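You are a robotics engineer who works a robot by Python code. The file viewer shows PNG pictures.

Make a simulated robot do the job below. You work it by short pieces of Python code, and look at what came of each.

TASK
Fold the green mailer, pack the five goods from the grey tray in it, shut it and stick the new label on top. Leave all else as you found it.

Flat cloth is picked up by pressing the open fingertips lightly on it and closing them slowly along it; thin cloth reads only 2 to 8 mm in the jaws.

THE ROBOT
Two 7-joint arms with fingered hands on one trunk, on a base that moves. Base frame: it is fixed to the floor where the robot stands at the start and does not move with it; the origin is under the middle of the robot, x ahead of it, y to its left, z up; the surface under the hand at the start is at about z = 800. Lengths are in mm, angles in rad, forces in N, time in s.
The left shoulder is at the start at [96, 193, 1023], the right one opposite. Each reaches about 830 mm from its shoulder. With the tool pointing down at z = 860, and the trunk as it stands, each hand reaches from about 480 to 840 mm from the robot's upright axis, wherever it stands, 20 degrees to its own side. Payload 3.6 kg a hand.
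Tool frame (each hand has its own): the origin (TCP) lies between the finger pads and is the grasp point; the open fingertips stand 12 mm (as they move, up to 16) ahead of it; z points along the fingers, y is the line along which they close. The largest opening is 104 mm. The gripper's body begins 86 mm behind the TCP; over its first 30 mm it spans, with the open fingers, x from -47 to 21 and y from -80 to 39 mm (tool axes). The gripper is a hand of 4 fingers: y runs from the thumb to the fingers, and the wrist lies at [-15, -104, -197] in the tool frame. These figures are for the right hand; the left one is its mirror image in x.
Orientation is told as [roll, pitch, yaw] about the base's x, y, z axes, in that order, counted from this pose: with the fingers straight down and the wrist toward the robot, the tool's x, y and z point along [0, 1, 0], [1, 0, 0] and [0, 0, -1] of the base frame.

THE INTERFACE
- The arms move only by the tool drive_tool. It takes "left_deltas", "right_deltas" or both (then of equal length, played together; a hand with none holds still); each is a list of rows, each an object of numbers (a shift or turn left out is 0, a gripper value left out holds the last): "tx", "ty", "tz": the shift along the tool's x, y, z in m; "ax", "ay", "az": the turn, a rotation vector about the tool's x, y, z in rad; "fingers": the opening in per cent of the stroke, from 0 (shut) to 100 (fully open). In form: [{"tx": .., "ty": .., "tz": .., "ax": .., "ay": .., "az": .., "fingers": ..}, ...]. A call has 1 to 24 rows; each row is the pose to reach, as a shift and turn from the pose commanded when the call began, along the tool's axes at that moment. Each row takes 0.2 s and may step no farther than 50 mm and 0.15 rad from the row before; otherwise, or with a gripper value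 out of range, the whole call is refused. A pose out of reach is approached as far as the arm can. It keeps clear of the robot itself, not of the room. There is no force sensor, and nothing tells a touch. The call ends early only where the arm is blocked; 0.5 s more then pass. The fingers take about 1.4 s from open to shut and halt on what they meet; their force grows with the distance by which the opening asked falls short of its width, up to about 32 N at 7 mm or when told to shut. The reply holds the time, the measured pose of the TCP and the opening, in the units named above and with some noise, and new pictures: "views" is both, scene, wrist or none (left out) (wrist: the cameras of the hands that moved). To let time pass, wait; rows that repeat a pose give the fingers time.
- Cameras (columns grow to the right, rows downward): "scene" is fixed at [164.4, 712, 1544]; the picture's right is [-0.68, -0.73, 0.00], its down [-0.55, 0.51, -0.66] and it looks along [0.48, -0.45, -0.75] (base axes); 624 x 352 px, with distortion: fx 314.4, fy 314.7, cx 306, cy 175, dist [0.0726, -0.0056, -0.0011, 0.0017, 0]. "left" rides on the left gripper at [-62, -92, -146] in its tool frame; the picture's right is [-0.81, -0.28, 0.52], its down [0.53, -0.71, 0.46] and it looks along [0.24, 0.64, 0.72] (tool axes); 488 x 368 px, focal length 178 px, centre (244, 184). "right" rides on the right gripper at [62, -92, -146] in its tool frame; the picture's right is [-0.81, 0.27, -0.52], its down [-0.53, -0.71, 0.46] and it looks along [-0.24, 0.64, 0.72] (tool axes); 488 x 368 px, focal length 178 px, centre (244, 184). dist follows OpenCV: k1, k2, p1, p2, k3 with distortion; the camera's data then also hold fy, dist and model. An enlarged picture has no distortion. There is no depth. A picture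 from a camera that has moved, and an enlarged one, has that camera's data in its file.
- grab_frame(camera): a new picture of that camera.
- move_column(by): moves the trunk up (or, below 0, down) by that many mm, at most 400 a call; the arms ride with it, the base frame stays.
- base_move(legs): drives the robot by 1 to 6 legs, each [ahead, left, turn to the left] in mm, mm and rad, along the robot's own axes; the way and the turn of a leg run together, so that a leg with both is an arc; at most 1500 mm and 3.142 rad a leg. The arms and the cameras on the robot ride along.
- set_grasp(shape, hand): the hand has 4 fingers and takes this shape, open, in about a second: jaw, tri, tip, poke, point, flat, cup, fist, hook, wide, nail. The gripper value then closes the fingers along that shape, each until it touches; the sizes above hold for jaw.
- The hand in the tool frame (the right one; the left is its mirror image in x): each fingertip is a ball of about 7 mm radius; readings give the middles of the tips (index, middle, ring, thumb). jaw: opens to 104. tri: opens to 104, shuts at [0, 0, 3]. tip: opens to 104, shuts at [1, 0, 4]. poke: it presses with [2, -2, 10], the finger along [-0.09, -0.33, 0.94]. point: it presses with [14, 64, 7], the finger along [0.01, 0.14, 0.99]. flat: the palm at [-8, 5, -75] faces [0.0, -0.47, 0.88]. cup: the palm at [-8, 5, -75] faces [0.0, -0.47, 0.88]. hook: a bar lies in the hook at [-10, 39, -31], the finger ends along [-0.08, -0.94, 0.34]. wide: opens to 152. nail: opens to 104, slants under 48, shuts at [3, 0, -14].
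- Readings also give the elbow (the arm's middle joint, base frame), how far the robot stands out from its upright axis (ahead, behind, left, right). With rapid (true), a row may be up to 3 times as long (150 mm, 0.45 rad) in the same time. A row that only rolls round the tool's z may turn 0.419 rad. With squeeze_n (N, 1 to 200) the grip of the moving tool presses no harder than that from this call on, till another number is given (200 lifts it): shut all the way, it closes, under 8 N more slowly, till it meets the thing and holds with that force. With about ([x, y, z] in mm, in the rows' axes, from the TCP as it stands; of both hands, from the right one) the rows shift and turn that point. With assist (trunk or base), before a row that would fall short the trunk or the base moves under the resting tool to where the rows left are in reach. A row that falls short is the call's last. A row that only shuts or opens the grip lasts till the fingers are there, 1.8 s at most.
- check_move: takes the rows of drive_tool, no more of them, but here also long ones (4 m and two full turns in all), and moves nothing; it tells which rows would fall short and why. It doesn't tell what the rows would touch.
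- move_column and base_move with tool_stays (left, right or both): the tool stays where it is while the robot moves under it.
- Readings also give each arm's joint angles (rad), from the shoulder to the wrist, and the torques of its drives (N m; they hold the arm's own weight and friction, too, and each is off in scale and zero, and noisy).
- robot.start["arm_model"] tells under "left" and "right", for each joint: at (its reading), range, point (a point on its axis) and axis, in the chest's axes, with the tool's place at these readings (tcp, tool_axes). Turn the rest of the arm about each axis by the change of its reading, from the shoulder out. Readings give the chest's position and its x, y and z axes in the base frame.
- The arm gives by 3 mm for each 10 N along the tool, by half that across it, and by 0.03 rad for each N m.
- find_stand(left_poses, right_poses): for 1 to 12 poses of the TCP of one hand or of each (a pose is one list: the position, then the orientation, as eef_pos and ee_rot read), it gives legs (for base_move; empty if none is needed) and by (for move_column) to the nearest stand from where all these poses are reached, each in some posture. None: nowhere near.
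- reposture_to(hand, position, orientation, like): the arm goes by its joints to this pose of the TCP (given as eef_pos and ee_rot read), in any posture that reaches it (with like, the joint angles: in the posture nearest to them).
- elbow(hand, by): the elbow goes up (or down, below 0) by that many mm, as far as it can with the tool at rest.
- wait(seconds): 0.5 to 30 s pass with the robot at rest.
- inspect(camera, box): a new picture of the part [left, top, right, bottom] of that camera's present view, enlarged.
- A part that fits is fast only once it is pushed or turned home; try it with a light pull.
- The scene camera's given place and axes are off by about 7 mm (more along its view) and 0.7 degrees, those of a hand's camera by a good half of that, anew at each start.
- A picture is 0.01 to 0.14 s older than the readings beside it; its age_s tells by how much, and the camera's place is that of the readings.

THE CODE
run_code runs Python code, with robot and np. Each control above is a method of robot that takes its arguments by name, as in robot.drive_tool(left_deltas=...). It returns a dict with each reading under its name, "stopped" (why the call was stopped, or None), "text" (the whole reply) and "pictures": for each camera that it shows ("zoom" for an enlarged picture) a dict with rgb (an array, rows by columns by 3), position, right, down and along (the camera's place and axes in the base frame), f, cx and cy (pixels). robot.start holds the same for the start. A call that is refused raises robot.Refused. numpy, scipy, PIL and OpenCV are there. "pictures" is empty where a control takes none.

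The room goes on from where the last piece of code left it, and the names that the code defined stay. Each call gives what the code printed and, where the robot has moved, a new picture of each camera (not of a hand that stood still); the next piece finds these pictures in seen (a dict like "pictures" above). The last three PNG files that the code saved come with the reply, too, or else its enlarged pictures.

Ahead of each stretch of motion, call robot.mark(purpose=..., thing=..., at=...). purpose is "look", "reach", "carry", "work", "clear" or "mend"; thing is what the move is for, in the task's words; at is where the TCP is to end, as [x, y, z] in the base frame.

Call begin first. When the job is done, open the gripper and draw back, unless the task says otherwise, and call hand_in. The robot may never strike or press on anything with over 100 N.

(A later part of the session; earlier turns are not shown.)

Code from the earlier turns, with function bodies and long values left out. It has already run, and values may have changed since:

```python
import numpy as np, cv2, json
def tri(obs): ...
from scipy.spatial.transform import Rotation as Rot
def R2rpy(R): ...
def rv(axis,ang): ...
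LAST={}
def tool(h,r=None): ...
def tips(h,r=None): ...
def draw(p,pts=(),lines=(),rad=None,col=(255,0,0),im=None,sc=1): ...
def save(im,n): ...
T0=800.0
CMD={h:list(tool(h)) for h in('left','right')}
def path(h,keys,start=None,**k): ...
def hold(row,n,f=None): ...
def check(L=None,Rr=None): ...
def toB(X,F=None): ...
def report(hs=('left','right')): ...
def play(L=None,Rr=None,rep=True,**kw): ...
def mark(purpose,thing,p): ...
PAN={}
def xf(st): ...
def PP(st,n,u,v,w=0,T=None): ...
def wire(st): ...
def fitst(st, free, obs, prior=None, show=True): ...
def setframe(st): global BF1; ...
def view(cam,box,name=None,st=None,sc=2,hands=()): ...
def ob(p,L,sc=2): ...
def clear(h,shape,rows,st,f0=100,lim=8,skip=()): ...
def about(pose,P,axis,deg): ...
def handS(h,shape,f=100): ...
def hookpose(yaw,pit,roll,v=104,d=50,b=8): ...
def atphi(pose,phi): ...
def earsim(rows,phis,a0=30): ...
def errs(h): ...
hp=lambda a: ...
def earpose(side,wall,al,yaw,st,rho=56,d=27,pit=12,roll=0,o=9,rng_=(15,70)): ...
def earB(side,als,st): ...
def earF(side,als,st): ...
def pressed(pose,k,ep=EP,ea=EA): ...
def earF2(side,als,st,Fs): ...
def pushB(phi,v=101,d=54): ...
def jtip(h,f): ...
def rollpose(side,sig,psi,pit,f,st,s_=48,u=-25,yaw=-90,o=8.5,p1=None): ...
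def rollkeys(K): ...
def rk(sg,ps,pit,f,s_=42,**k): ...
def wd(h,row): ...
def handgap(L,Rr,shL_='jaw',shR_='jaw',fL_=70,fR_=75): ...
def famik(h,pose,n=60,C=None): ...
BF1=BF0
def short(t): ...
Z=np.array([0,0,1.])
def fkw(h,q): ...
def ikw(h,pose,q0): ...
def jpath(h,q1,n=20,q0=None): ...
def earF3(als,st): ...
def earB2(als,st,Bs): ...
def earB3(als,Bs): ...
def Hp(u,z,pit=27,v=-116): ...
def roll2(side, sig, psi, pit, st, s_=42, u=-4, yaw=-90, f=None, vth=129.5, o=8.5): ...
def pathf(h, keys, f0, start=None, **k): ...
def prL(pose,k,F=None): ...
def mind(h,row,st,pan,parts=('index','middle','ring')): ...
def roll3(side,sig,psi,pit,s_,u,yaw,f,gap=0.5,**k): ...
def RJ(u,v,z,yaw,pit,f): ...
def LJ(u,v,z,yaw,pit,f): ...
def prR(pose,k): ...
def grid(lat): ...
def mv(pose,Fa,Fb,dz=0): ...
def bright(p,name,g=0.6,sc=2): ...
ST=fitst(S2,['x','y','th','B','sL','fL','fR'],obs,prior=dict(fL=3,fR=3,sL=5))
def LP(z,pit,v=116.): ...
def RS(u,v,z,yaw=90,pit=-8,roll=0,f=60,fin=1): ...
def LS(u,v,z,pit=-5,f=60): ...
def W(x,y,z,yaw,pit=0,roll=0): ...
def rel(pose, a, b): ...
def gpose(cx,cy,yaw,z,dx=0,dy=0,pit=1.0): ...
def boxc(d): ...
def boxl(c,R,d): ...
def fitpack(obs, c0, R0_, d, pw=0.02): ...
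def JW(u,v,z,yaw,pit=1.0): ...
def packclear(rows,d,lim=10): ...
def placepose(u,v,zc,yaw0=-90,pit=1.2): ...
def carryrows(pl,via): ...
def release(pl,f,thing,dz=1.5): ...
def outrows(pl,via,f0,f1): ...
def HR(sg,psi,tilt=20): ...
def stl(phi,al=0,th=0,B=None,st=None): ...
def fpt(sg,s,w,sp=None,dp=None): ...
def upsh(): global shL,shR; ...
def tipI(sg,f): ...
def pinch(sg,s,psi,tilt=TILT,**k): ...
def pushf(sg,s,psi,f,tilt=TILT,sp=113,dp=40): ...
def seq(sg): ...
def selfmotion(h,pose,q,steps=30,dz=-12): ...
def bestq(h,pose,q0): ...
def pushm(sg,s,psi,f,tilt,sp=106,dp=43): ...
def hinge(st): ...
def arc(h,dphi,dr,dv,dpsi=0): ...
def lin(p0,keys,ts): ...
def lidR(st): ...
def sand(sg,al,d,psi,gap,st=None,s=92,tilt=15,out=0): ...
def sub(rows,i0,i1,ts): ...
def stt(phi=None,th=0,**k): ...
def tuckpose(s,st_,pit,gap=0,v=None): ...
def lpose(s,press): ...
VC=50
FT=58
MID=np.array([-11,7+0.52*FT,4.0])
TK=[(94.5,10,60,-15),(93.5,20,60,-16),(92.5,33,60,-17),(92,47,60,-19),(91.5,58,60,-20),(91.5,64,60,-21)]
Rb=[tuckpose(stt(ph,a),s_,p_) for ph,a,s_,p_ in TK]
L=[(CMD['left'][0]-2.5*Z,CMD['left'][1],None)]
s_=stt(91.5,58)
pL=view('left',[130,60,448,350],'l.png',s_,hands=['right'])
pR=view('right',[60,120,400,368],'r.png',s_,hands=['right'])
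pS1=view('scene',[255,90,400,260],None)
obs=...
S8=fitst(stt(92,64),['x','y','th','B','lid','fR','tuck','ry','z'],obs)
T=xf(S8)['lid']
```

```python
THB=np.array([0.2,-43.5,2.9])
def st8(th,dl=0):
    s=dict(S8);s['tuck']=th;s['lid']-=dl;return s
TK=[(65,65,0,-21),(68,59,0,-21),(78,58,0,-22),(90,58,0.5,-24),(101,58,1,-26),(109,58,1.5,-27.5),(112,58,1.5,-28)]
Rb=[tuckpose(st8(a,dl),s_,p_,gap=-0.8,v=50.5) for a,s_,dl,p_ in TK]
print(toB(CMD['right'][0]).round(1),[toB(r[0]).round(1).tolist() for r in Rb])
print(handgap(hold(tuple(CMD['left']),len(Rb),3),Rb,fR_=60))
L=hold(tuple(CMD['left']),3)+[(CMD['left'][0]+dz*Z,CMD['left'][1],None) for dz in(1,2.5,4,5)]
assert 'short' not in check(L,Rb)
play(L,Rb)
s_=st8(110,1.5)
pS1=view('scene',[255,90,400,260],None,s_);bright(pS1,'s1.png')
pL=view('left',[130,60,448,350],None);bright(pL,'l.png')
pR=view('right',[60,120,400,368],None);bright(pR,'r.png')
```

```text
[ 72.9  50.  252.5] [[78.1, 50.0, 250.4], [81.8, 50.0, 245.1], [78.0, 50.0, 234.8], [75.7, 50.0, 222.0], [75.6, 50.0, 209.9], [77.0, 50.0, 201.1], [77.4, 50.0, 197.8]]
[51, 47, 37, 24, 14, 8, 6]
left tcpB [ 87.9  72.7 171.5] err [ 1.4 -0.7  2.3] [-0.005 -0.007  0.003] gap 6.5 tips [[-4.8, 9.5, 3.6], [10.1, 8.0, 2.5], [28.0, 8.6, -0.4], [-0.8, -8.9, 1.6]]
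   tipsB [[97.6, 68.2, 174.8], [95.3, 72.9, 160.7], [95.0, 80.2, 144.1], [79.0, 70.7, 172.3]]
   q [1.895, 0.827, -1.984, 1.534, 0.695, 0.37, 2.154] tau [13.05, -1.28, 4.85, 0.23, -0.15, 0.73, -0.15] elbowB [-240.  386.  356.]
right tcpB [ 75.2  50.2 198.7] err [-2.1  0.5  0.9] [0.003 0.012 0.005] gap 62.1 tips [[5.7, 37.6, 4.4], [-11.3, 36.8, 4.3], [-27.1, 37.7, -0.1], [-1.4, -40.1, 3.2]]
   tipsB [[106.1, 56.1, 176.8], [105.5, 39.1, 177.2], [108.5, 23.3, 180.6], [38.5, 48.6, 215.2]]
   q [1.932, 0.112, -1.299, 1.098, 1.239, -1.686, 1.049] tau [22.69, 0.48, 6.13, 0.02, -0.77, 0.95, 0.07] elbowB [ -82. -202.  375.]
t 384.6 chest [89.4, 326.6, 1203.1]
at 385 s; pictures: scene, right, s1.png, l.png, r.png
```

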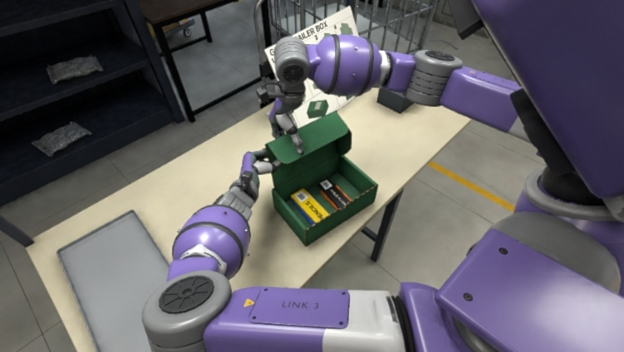

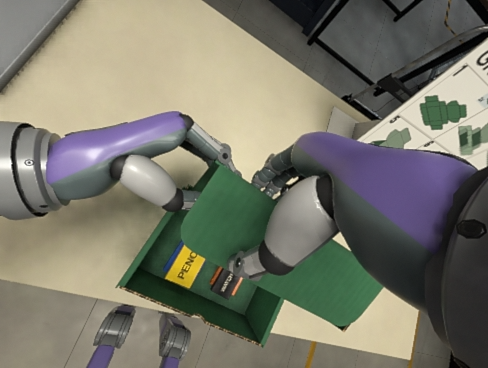

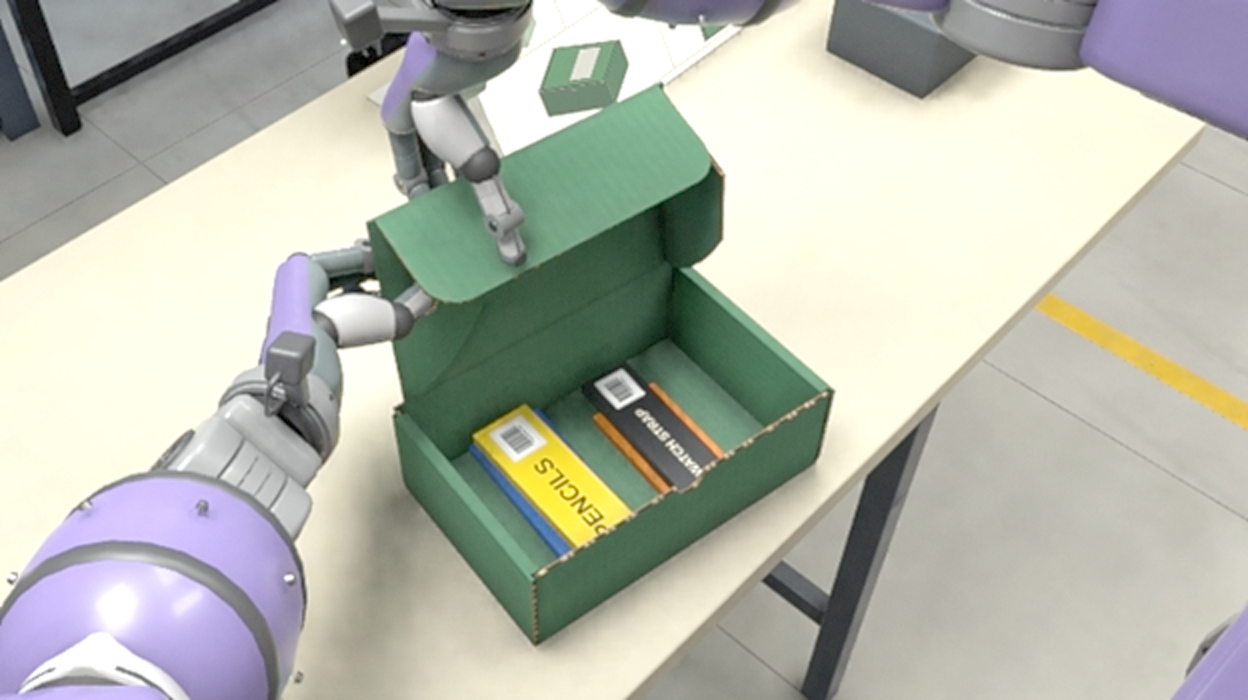

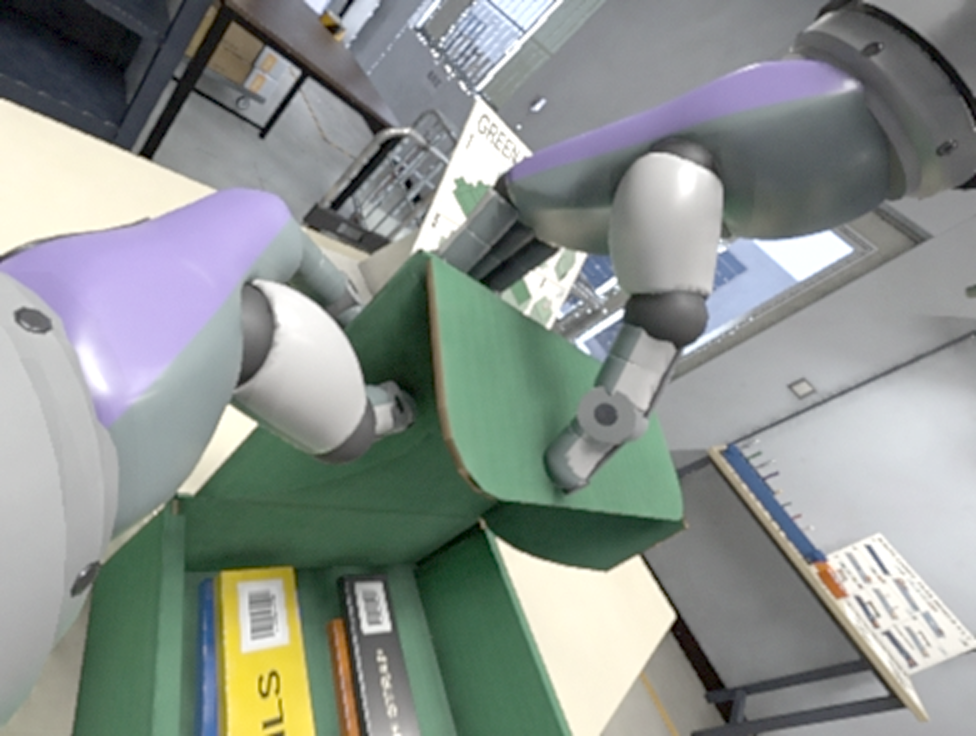

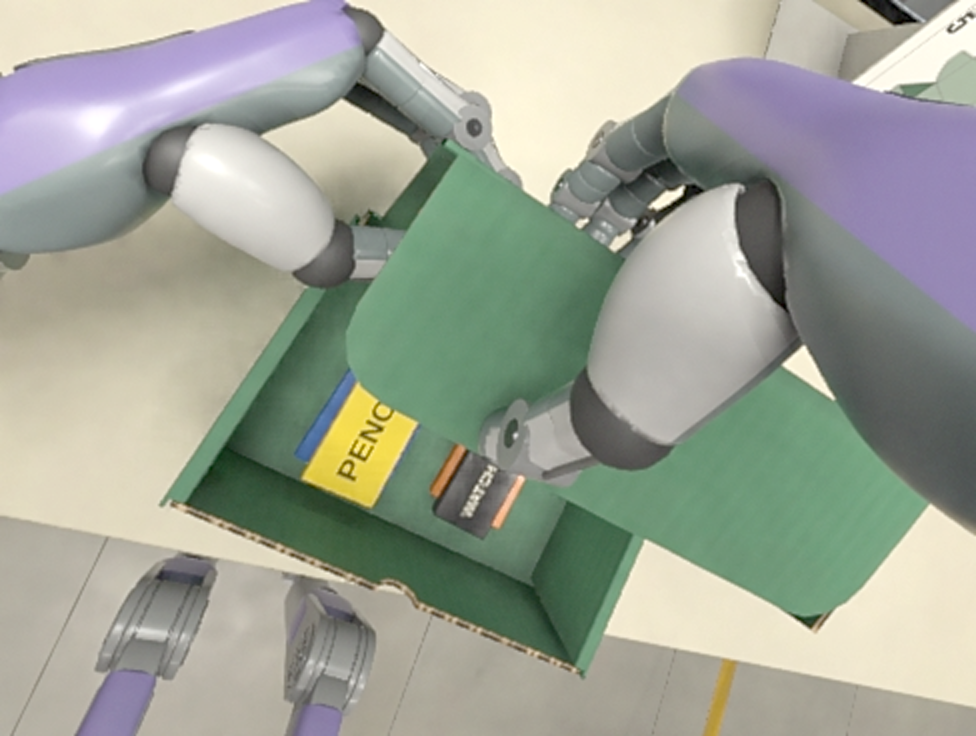

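```python
obs=ob(pS1,[(831,393,'sR',-77.5,-199.3),(815,459,'sR',-77.5,-120),(669,335,'base',76.5,-113),(369,224,'lid',303,110),(723,175,'fR',272.3,-178),(720,238,'fR',220.4,-178),(534,579,'sL',-77.5,199.3),(536,642,'sL',-77.5,120),(405,484,'sL',77.5,120),(396,415,'sL',77.5,199.3),(661,87,'lid',303,-110),(464,301,'tuck',375,83)])\
 +ob(pL,[(425,253,'lid',303,110),(686,524,'fR',272.3,-178),(606,570,'fR',220.4,-178),(414,566,'base',76.5,-113),(497,500,'tuck',375,83)])\
 +ob(pR,[(449,143,'lid',303,110),(165,502,'sL',-77.5,199.3),(584,676,'sR',-77.5,-199.3),(531,583,'base',-76.5,-113),(816,630,'fR',272.3,-178),(800,614,'tuck',375,-83)])
S9=fitst(st8(110,3),['x','y','th','B','lid','fR','tuck','ry','z'],obs)
print('phi',180-S9['B']-S9['lid']+S9['ry'])
T=xf(S9)['tuck'];print('R tips in tuck',((tips('right')-T[1])@T[0]-[302.5,0,0]).round(1))
T=xf(S9)['lid'];print('R tips in lid',((tips('right')-T[1])@T[0]-[154,0,0]).round(1));print('L tips in lid',((tips('left')-T[1])@T[0]-[154,0,0]).round(1))
print('hinge',toB(hinge(S9)).round(1),'crease',toB(PP(S9,'lid',302.5,50)).round(1))
save(draw(pS1,lines=wire(S9),sc=2,col=(255,0,255)),'s1.png')
```

```text
{'x': 525.8, 'y': 314.7, 'th': -7.0, 'B': 85.7, 'lid': -1.9, 'fR': 96.2, 'tuck': 112.6, 'ry': 0.7, 'z': 801.9} res [2.8 2.1 1.4 2.4 1.9 0.7 1.  1.7 1.3 2.4 3.9 6.2 2.6 1.6 1.2 4.2 1.2 1.  1.5 1.5 2.9 1.1 4.8]
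phi 96.91570023117691
R tips in tuck [[ 8.4 58.1 48.4]
 [ 8.7 41.  47.8]
 [ 4.9 25.3 45.4]
 [63.  50.3 -6.8]]
R tips in lid [[100.6  58.1 -10.8]
 [101.   41.  -10.3]
 [104.7  25.3 -12.9]
 [130.6  50.3  60.8]]
L tips in lid [[97.6 70.1 -2.7]
 [83.4 74.8 -2. ]
 [66.8 82.1 -3.6]
 [92.9 72.6 15.5]]
hinge [83.  -1.9 78.2] crease [101.   48.1 225.6]
at 385 s; pictures: s1.png
```

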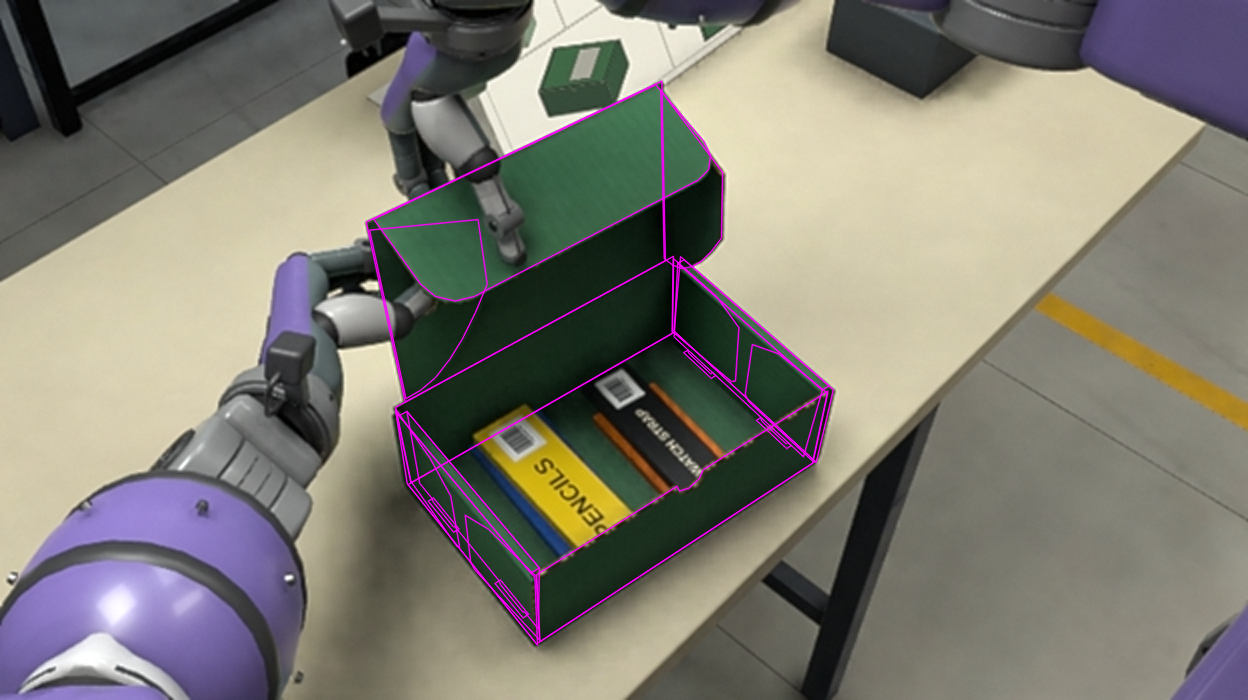

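```python
ST.update(S9);ST.update(ry=0,z=802.3,x=S9['x']-0.5,B=86,lid=-0.6,tuck=110);setframe(ST)
IDX=np.array([-6.5,58.6,3.0])
def backstop(psi,tilt,v,z=57,gap=0.5,out=0):
    R=HR(1,psi,tilt);X=PP(ST,'B',76.5+z-2.3,v,-(2.5+6.3+gap))
    return X-R@IDX+out*BF1[2],R,None
qn=np.array(LAST['left_joint angles'])
for psi,tilt,v in((-35,30,62),(-35,40,62),(-40,35,55),(-40,42,55),(-45,40,47),(-30,30,72)):
    P_=backstop(psi,tilt,v);q,mg,e=bestq('left',P_[:2],qn)
    print(psi,tilt,v,wd('left',P_),q.round(2),round(mg,2),round(e,2),'|',clear('left','jaw',[P_],ST,100,lim=14))
```

```text
-35 30 62 583 [ 1.7   0.47 -2.    0.7   0.01  1.19  2.31] 0.57 0.0 | index-B:0.2@0 index-lid:3.1@0 index-eBL:8.4@0 index-sL:10.5@0 index-pL:13.9@0 index-iL:13.6@0 index-fL:5.3@0 middle-B:6.1@0 middle-lid:13.7@0 middle-eBL:11.1@0 ring-B:13.4@0 thumb-eFL:0.9@0 thumb-eBL:6.1@0 thumb-sL:2.6@0 thumb-iL:10.6@0
-35 40 62 558 [ 1.8   0.57 -2.02  0.96 -0.12  0.95  2.32] 0.55 0.0 | palm-lid:11.5@0 palm-fL:13@0 index-B:0.2@0 index-lid:-0.3@0 index-eBL:11.9@0 index-sL:12.6@0 index-pL:13.5@0 index-iL:13.3@0 index-fL:1.9@0 middle-B:7.4@0 middle-lid:8.4@0 middle-eBL:9.6@0 middle-sL:13.1@0 middle-fL:11.1@0 thumb-eFL:1.6@0 thumb-eBL:6.1@0 thumb-sL:3.3@0 thumb-iL:11.3@0
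-40 35 55 588 [ 1.72  0.41 -2.    0.63 -0.07  1.24  2.29] 0.56 0.0 | palm-lid:12@0 palm-fL:14@0 index-B:0.2@0 index-lid:4.6@0 index-fL:7.8@0 middle-B:7.4@0 thumb-eFL:4@0 thumb-eBL:2.7@0 thumb-sL:3.9@0 thumb-iL:11.9@0
-40 42 55 569 [ 1.8   0.5  -2.02  0.85 -0.16  1.05  2.29] 0.55 0.0 | palm-lid:5.6@0 palm-fL:7.5@0 index-B:0.2@0 index-lid:2.2@0 index-fL:4.4@0 middle-B:8.4@0 middle-lid:11.7@0 thumb-eFL:4.5@0 thumb-eBL:2.9@0 thumb-sL:4.3@0 thumb-iL:12.3@0
-45 40 47 591 [ 1.74  0.36 -2.01  0.57 -0.14  1.27  2.26] 0.56 0.0 | palm-lid:6.3@0 palm-fL:8.5@0 index-B:0.2@0 index-lid:5.4@0 index-fL:10.6@0 middle-B:8.8@0 thumb-eFL:8.7@0 thumb-eBL:0.6@0 thumb-sL:3.5@0 thumb-iL:11.5@0
-30 30 72 567 [ 1.72  0.57 -2.    0.88  0.04  1.04  2.31] 0.57 0.0 | index-B:-0.3@0 index-lid:1.2@0 index-eBL:1.3@0 index-sL:5.3@0 index-pL:8.9@0 index-iL:9.3@0 index-fL:3.5@0 middle-B:5.5@0 middle-eBL:7.4@0 middle-sL:10@0 ring-B:11.9@0 ring-eBL:12.8@0 thumb-eFL:2.8@0 thumb-eBL:11.1@0 thumb-sL:4.1@0 thumb-iL:12.1@0
at 385 s; pictures: none, as the robot has not moved
```

```python
report()
a=view('scene',[255,90,400,260],'a.png',ST,hands=('left','right'))
b=view('left',None,'b.png',ST,hands=('left','right'))
c=view('right',None,'c.png',ST,hands=('left','right'))
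print(THB,IDX,MID,VC,FT,T0)
```

```text
left tcpB [ 88.3  74.6 171.5] err [ 1.4 -0.7  2.3] [-0.005 -0.007  0.003] gap 6.5 tips [[-4.8, 9.5, 3.6], [10.1, 8.0, 2.5], [28.0, 8.6, -0.4], [-0.8, -8.9, 1.6]]
   tipsB [[98.1, 70.2, 174.8], [95.8, 74.9, 160.7], [95.4, 82.2, 144.1], [79.5, 72.7, 172.3]]
   q [1.895, 0.827, -1.984, 1.534, 0.695, 0.37, 2.154] tau [13.05, -1.28, 4.85, 0.23, -0.15, 0.73, -0.15] elbowB [-241.  387.  356.]
right tcpB [ 75.8  52.1 198.7] err [-2.1  0.5  0.9] [0.003 0.012 0.005] gap 62.1 tips [[5.7, 37.6, 4.4], [-11.3, 36.8, 4.3], [-27.1, 37.7, -0.1], [-1.4, -40.1, 3.2]]
   tipsB [[106.6, 58.1, 176.8], [106.1, 41.1, 177.2], [109.1, 25.3, 180.6], [39.1, 50.4, 215.2]]
   q [1.932, 0.112, -1.299, 1.098, 1.239, -1.686, 1.049] tau [22.69, 0.48, 6.13, 0.02, -0.77, 0.95, 0.07] elbowB [ -81. -201.  375.]
t 384.6 chest [89.4, 326.6, 1203.1]
[  0.2 -43.5   2.9] [-6.5 58.6  3. ] [-11.    37.16   4.  ] 50 58 800.0
at 385 s; pictures: a.png, b.png, c.png
```

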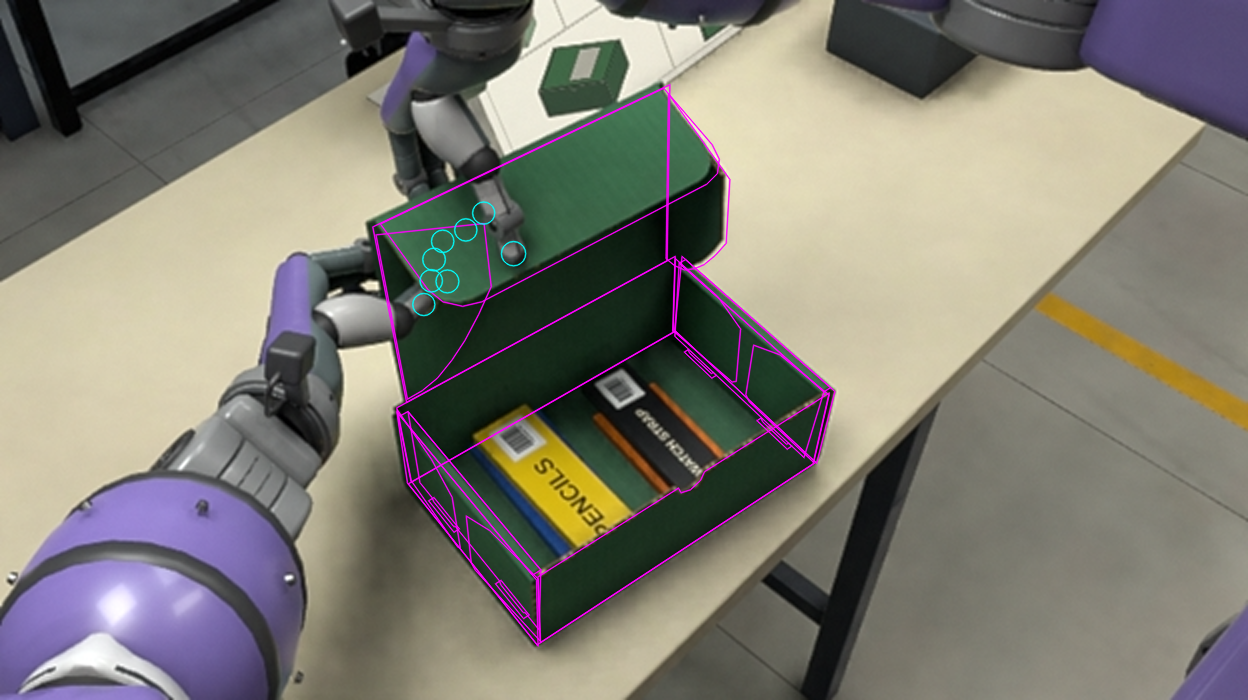

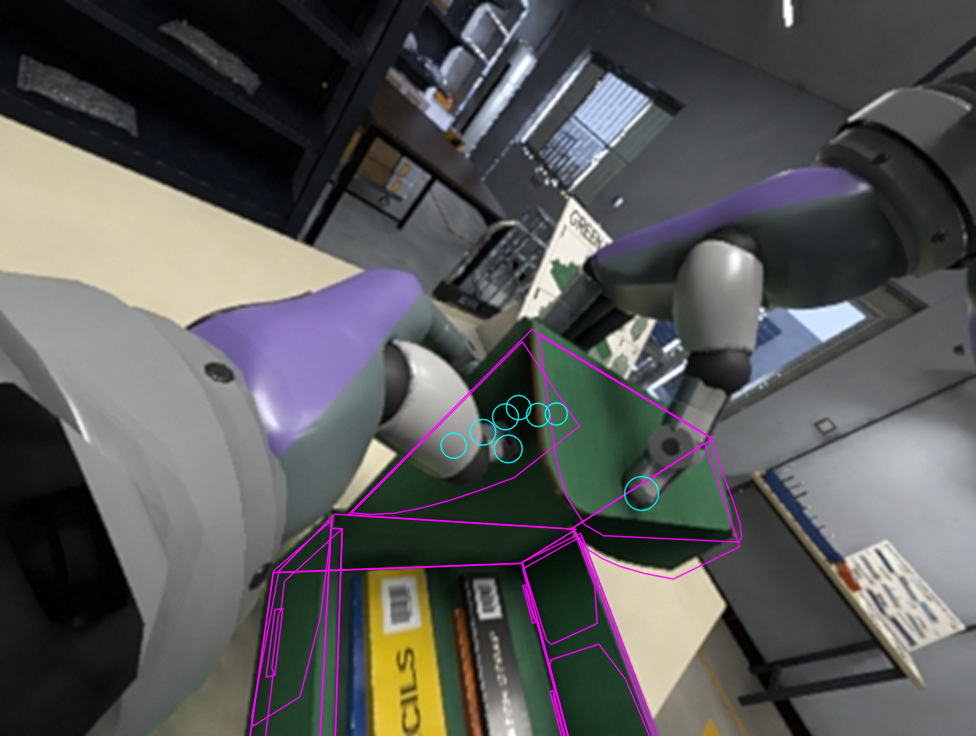

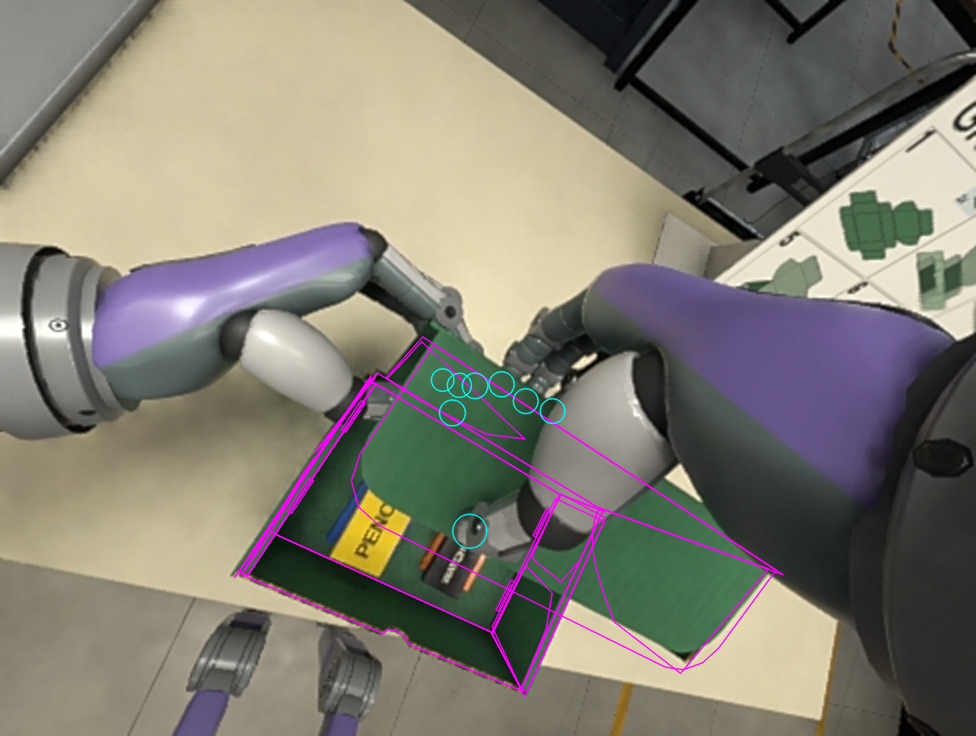

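```python
a=view('scene',[290,95,350,165],'a.png',None,hands=('left','right'))
b=view('left',[250,140,390,300],'b.png',None,hands=('left','right'))
c=view('right',[150,150,400,350],'c.png',None,hands=('left','right'))
print(a['rgb'].shape,b['rgb'].shape,c['rgb'].shape)
for k in ['tuck','fL','lid','B','F']: print(k,{kk:(np.round(vv,1).tolist() if hasattr(vv,'shape') else vv) for kk,vv in PAN[k].items()})
```

```text
(350, 624, 3) (368, 488, 3) (368, 488, 3)
tuck {'par': 'lid', 'poly': [[302.5, -105.0, 0.0], [353.0, -105.0, 0.0], [364.0, -102.0, 0.0], [372.0, -94.0, 0.0], [375.0, -83.0, 0.0], [375.0, 83.0, 0.0], [372.0, 94.0, 0.0], [364.0, 102.0, 0.0], [353.0, 105.0, 0.0], [302.5, 105.0, 0.0]], 'hp': [302.5, 0.0, 0.0], 'ha': [0.0, -1.0, 0.0]}
fL {'par': 'lid', 'poly': [[156.5, 109.0, 0.0], [158.0, 120.0, 0.0], [163.0, 132.0, 0.0], [173.0, 144.0, 0.0], [185.0, 155.0, 0.0], [202.0, 167.0, 0.0], [220.4, 178.0, 0.0], [272.3, 178.0, 0.0], [296.5, 109.0, 0.0]], 'hp': [0.0, 109.0, 0.0], 'ha': [1.0, 0.0, 0.0]}
lid {'par': 'B', 'poly': [[154.0, -110.0, 0.0], [303.0, -110.0, 0.0], [303.0, 110.0, 0.0], [154.0, 110.0, 0.0]], 'hp': [154.0, 0.0, 0.0], 'ha': [0.0, -1.0, 0.0]}
B {'par': 'base', 'poly': [[76.5, -117.5, 0.0], [154.0, -117.5, 0.0], [154.0, 117.5, 0.0], [76.5, 117.5, 0.0]], 'hp': [76.5, 0.0, 0.0], 'ha': [0.0, -1.0, 0.0]}
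F {'par': 'base', 'poly': [[-76.5, -117.5, 0.0], [-154.0, -117.5, 0.0], [-154.0, -10.5, 0.0], [-147.0, -8.0, 0.0], [-143.5, 0.0, 0.0], [-147.0, 8.0, 0.0], [-154.0, 10.5, 0.0], [-154.0, 117.5, 0.0], [-76.5, 117.5, 0.0]], 'hp': [-76.5, 0.0, 0.0], 'ha': [0.0, 1.0, 0.0]}
at 385 s; pictures: a.png, b.png, c.png
```

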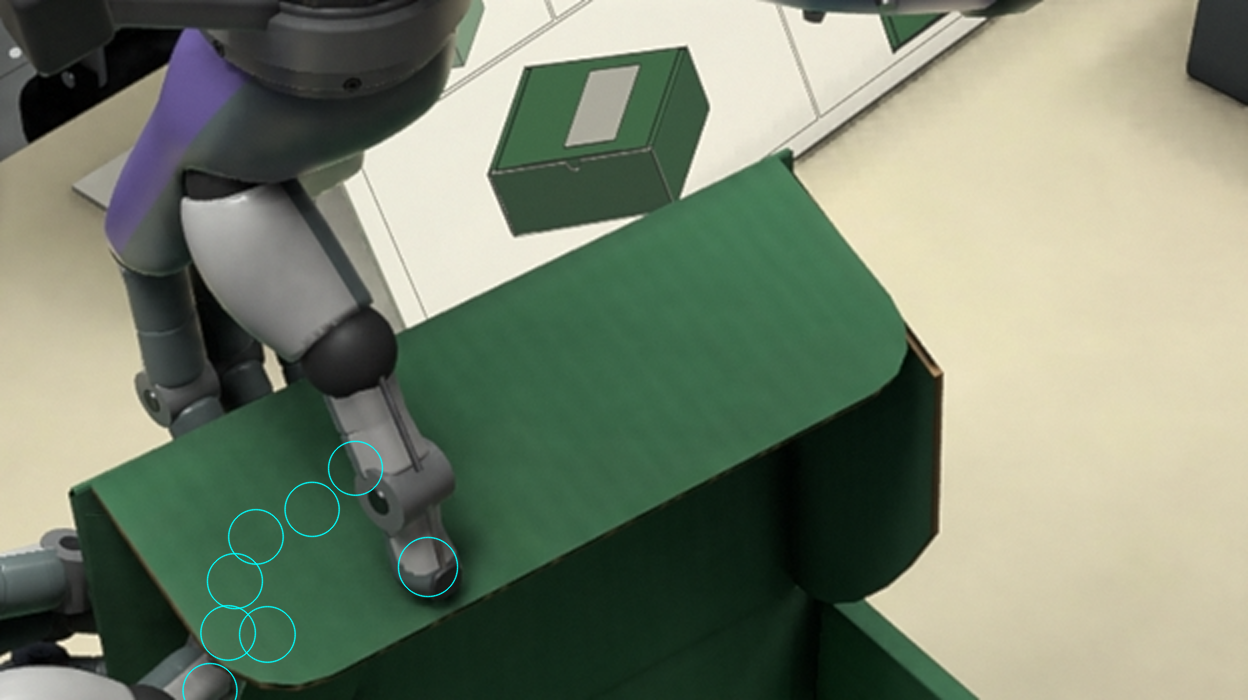

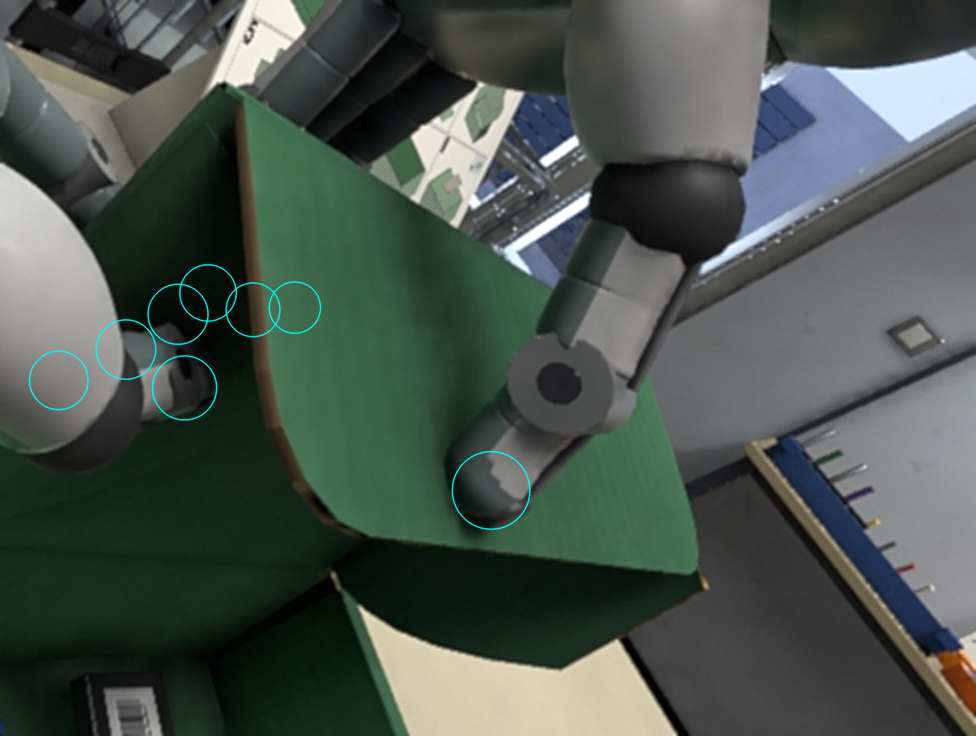

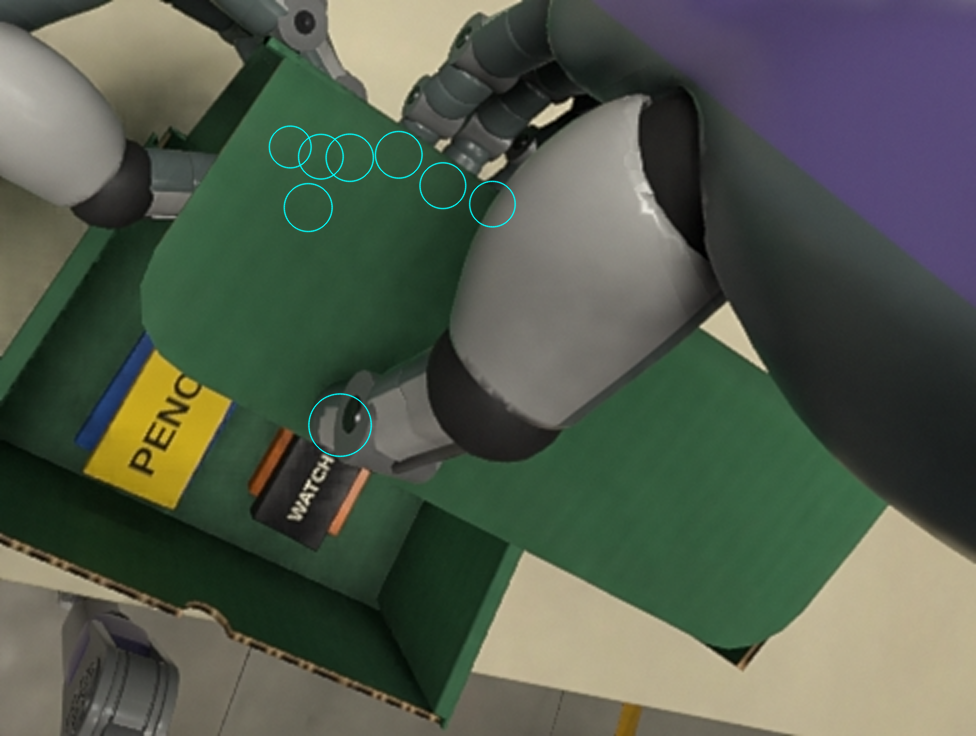

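```python
oa=ob(a,[(71,492,'lid',303,110),(792,151,'lid',303,-110),(330,676,'tuck',375,83),(862,402,'tuck',375,-83),(941,376,'fR',272.3,-178),(937,533,'fR',220.4,-178)])
obb=ob(b,[(224,86,'lid',303,110),(272,425,'tuck',353,105),(362,537,'tuck',375,83),(693,573,'tuck',375,-83),(706,586,'fR',272.3,-178),(562,668,'fR',220.4,-178)])
oc=ob(c,[(270,40,'lid',303,110),(145,272,'tuck',353,105),(185,378,'tuck',375,83),(695,637,'tuck',375,-83),(742,667,'fR',272.3,-178),(445,725,'F',-154,-117.5)])
for o in (oa,obb,oc,oa+obb+oc):
    s=fitst(ST,['lid','tuck','fR'],o)
s=fitst(ST,['lid','tuck','fR','z','x','y','th'],oa+obb+oc,prior={'z':5,'x':3,'y':3,'th':1})
def lidc(X,st):
    R,t=xf(st)['lid'];return (np.asarray(X)-t)@R-[154,0,0]
def tuckc(X,st):
    R,t=xf(st)['tuck'];return (np.asarray(X)-t)@R-[302.5,0,0]
print(lidc(tips('right'),s).round(1));print(tuckc(tips('right')[3],s).round(1));print(lidc(tips('left'),s).round(1))
print(toB(tri([(a,428/2,570/2),(b,489/2,485/2)])) if False else '')
```

```text
{'lid': -3.0, 'tuck': 118.1, 'fR': 96.7} res [0.8 1.2 2.  2.7 1.8 1.2]
{'lid': -3.0, 'tuck': 114.1, 'fR': 99.1} res [0.9 6.2 2.  2.3 0.9 1.4]
{'lid': -2.7, 'tuck': 114.8, 'fR': 96.3} res [1.3 4.  1.  1.1 2.3 4. ]
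{'lid': -2.8, 'tuck': 114.8, 'fR': 97.0} res [0.8 1.1 1.3 4.5 1.5 1.  1.1 5.8 2.1 3.2 1.8 1.7 1.  4.3 1.  1.1 2.  4. ]
{'lid': -2.6, 'tuck': 114.8, 'fR': 96.4, 'z': 802.7, 'x': 525.6, 'y': 314.8, 'th': -6.5} res [0.4 1.8 1.7 3.9 2.2 1.8 1.3 4.9 2.9 2.9 1.2 0.8 2.4 3.2 1.1 0.9 1.3 3.5]
[[ 99.1  56.9 -13.6]
 [ 99.4  39.9 -12.9]
 [103.1  24.1 -15.4]
 [129.4  49.8  57.9]]
[60.6 49.8 -6.9]
[[96.1 69.  -5.5]
 [81.9 73.8 -4.9]
 [65.3 81.1 -6.5]
 [91.5 71.7 12.7]]

at 385 s; pictures: none, as the robot has not moved
```

```python
STold=dict(ST)
ST.update(lid=-2.7,tuck=115,fR=96.5,th=-6.8,x=525.4,y=314.7)
setframe(ST)
print(BF1)
p0,R0,f0=sand(1,175,42,-8,0,st=ST)
print('sand175',toB(p0).round(1),f0,'cmd',toB(CMD['left'][0]).round(1),Rot.from_matrix(R0@CMD['left'][1].T).as_rotvec().round(3))
for al,psi,gap in [(165,-7,0),(145,-5,0),(122,-2,0),(100,0,1),(86,0,4)]:
    p,R,f=sand(1,al,42,psi,gap,st=ST)
    T=p+R@[0,-(8+0.515*f),2.7];I=p+R@[-6,7+0.52*f,3.5]
    print(al,toB(p).round(1),round(f,1),'thumb',lidc(T,ST).round(1),'index',lidc(I,ST).round(1),wd('left',(p,R)))
```

```text
(array([525.4, 314.7,   0. ]), array([ 0.99296551, -0.11840397,  0.        ]), array([0.11840397, 0.99296551, 0.        ]))
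sand175 [ 91.8  69.  171.8] 6.0232692867816535 cmd [ 87.   74.7 169.2] [-0.002  0.06  -0.157]
165 [ 88.2  71.5 172.2] 12.7 thumb [92.  70.7 19.3] index [97.6 64.9 -8.4] 500
145 [ 82.2  80.4 172.9] 24.2 thumb [92.  79.6 31.2] index [97.6 73.8 -8.5] 489
122 [ 77.6  95.9 173.5] 32.8 thumb [92.  94.1 40.2] index [97.6 90.1 -8.6] 478
100 [ 76.7 112.9 173.6] 36.3 thumb [ 92.  110.3  42.9] index [ 97.6 107.9  -9.7] 475
86 [ 78.9 123.2 173.3] 37.7 thumb [ 92.  120.6  41.3] index [ 97.6 118.3 -12.7] 480
at 385 s; pictures: none, as the robot has not moved
```

```python
Rl,tl=xf(ST)['lid']
def lidP(s,v,n,st=None): return PP(st or ST,'lid',154+s,v,n)
Rc=CMD['left'][1].copy();pc=CMD['left'][0].copy()
def relpose(al,dpsi,gap,d=38.5,out=0):
    a=np.radians(al);T=lidP(91.5,109+d*np.cos(a)+8.2*np.sin(a)+out,d*np.sin(a)-8.2*np.cos(a))
    R=rv(Z,np.radians(dpsi))@Rc
    n=lidc(T,ST)[2];yn=-(R[:,1]@Rl[:,2]);D=(n+6.5+gap)/yn;f=max(0,(D-15)/1.035)
    return T-R@[-0.5,-(8+0.515*f),2.2],R,f
off=pc-relpose(175,0,0)[0];print(off.round(1),relpose(175,0,0)[2])
K=[(168,0,0,0),(158,-1,0,0),(146,-3,0,0),(134,-5,0,0),(122,-7,0,0),(110,-9,0.5,0),(99,-11,1,0),(88,-13,2,0),(86,-16,4,12),(86,-20,6,28),(86,-24,8,42),(86,-26,9,48)]
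L=[]
for al,dp,g,o in K:
    p,R,f=relpose(al,dp,g,out=o);L.append((p+off,R,f))
    T=p+R@[0,-(8+0.515*f),2.7];I=p+R@[-6,7+0.52*f,3.5]
    print(al,toB(p).round(1),round(f,1),'thumb',lidc(T,ST).round(1),'index',lidc(I,ST).round(1),wd('left',(p,R)))
thR=tips('right')[3]-(tool('right')[0]-CMD['right'][0])
pR,RR=about(CMD['right'],thR,BF1[2],7)
print(R2rpy(RR),R2rpy(CMD['right'][1]))
pR=pR+Rl[:,0]*5.7+Rl[:,2]*1.2
tt=np.array(LAST['right_fingertips']);print(lidc(pR+(tool('right')[0]-CMD['right'][0])+tt@RR.T,ST).round(1))
Rr=[(CMD['right'][0].copy(),CMD['right'][1].copy(),None)]+path('right',[(pR,RR)],n=5)
print(handgap(L,Rr,fL_=0,fR_=58))
print(check(L,Rr))
print(clear('right','jaw',Rr[-1:],stt(None,109),f0=58))
```

```text
[-3.4  1.4 -2.2] 2.9555929251736712
168 [ 88.4  75.5 171.8] 7.3 thumb [90.9 72.7 16. ] index [97.8 70.8 -6.2] 472
158 [ 85.4  78.6 172.3] 13.1 thumb [90.9 76.  22. ] index [98.2 73.7 -6.2] 473
146 [ 82.4  83.3 172.8] 19.2 thumb [90.9 81.3 28.3] index [98.5 77.8 -6.1] 479
134 [ 80.   89.  173.3] 24.2 thumb [90.9 87.8 33.4] index [98.8 82.7 -6. ] 485
122 [ 78.3  95.5 173.6] 27.8 thumb [90.9 95.2 37. ] index [99.  88.3 -5.9] 492
110 [ 77.6 102.5 173.8] 30.5 thumb [ 90.9 103.2  39. ] index [99.2 94.4 -6.3] 501
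99 [ 77.8 109.1 173.8] 31.5 thumb [ 90.9 110.7  39.3] index [ 99.2 100.1  -6.7] 510
88 [ 78.9 115.7 173.6] 31.7 thumb [ 90.9 118.2  38.2] index [ 99.1 105.9  -7.6] 521
86 [ 80.2 127.5 173.5] 33.9 thumb [ 90.9 131.5  37.9] index [ 99.2 116.3  -9.5] 537
86 [ 81.3 141.2 173.4] 37.0 thumb [ 90.9 147.5  37.9] index [ 99.2 127.9 -11.3] 557
86 [ 82.4 152.7 173.3] 40.5 thumb [ 90.9 161.6  37.9] index [ 99.2 137.1 -13.1] 576
86 [ 83.  157.3 173.3] 42.4 thumb [ 90.9 167.6  37.9] index [ 99.2 140.5 -14.1] 585
[-0.00002082  0.61086524 -0.11883326] [-0.          0.48869219 -0.11882236]
[[ 97.   57.4  -8.2]
 [ 97.5  40.4  -7.6]
 [100.9  24.6 -10.4]
 [134.9  50.4  59.6]]
[5, 7, 10, 13, 18, 24, 30, 35, 45, 57, 65, 69]
every row is in reach
index-lid:1.1@0 index-fL:7.6@0 middle-lid:1.1@0 ring-lid:2.8@0 thumb-tuck:-6.1@0
at 385 s; pictures: scene
```

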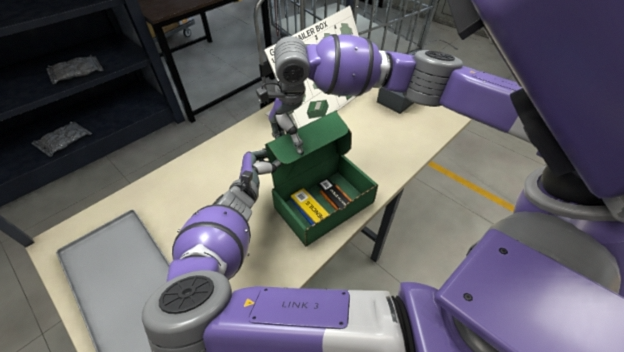

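```python
K=[(168,0,0,0),(158,-1,0,0),(146,-3,0,0),(134,-5,0,0),(122,-7,0,0),(110,-9,0.5,0),(99,-11,1,0),(88,-13,2,0),(86,-16,4,12),(86,-19,6,26),(86,-21,9,35)]
L=[]
for i,(al,dp,g,o) in enumerate(K):
    p,R,f=relpose(al,dp,g,out=o);L.append((p+off+BF1[1]*min(1.8,0.5*(i+1)),R,f))
mark('clear','left lid flap',L[-1][0])
r=play(L,Rr)
a=view('scene',[255,90,400,260],'a.png',stt(None,109,fL=96.5),hands=('left','right'))
```

```text
left tcpB [ 80.2 147.9 171.5] err [-0.8 -0.   0.4] [ 0.    -0.006 -0.004] gap 41.2 tips [[-5.8, 28.6, 4.3], [11.7, 28.3, 3.3], [27.5, 27.9, 0.4], [0.1, -28.5, 2.9]]
   tipsB [[105.3, 132.7, 174.5], [106.1, 138.2, 157.9], [107.4, 145.1, 143.4], [52.5, 155.2, 172.1]]
   q [1.957, 0.634, -2.241, 0.904, 0.417, 1.159, 2.498] tau [17.02, -0.07, 5.05, -3.31, 0.8, 0.49, -0.11] elbowB [-198.  351.  360.]
right tcpB [ 75.1  50.8 200. ] err [-0.2 -0.7  0.8] [0.001 0.001 0.004] gap 58.4 tips [[5.7, 37.6, 4.4], [-11.3, 36.8, 4.3], [-28.6, 37.0, 0.1], [0.0, -38.3, 2.2]]
   tipsB [[103.3, 56.6, 174.8], [102.8, 39.6, 175.3], [105.5, 22.3, 178.6], [42.5, 50.6, 220.2]]
   q [1.937, 0.054, -1.276, 0.93, 1.299, -1.731, 0.949] tau [26.41, 0.16, 6.92, 0.47, -0.36, 0.14, -0.04] elbowB [ -81. -182.  377.]
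t 387.3 chest [89.6, 326.7, 1203.7]
at 387 s; pictures: scene, right, left, a.png
```

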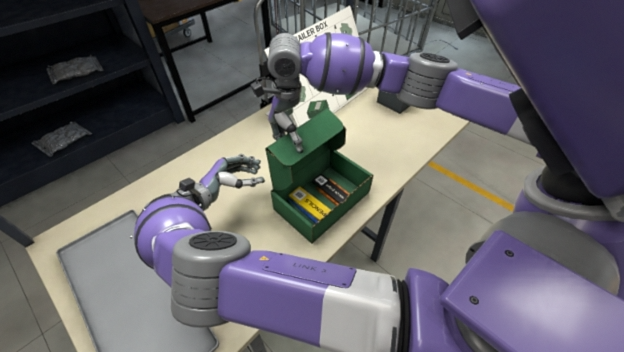

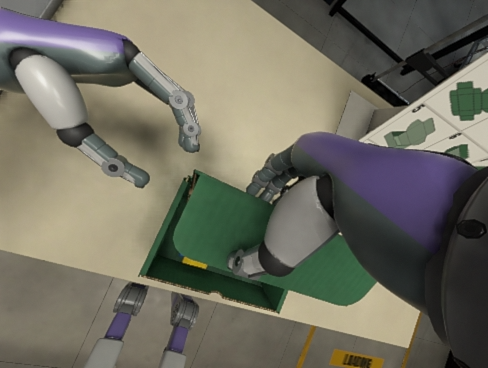

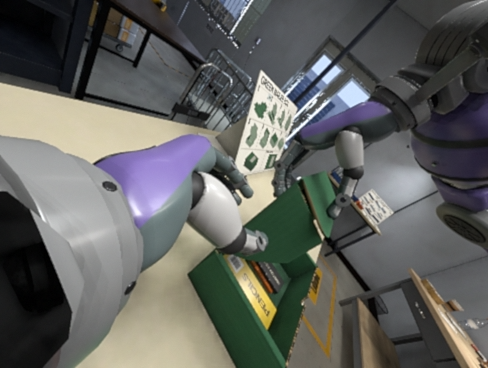

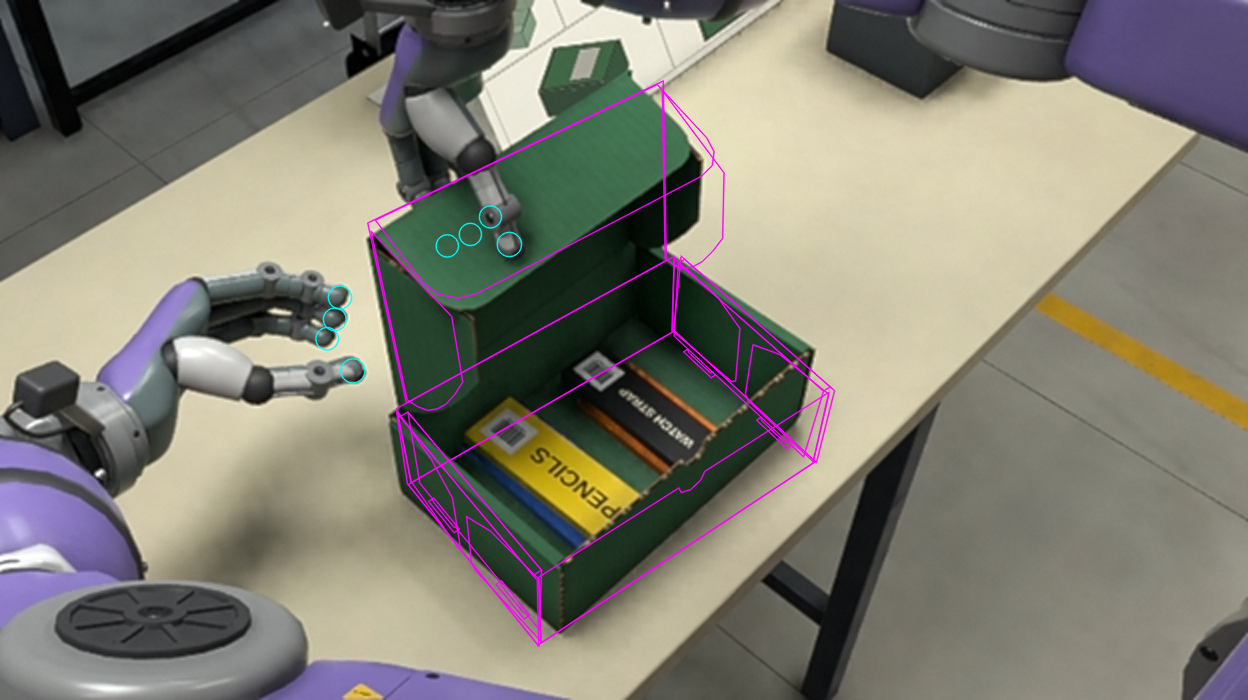

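```python
a=view('scene',[255,90,400,260],'a.png',None,hands=('right',))
b=view('left',[170,150,370,368],'b.png',None,hands=('right',))
c=view('right',[120,140,400,340],'c.png',None,hands=('right',))
```

```text
at 387 s; pictures: a.png, b.png, c.png
```

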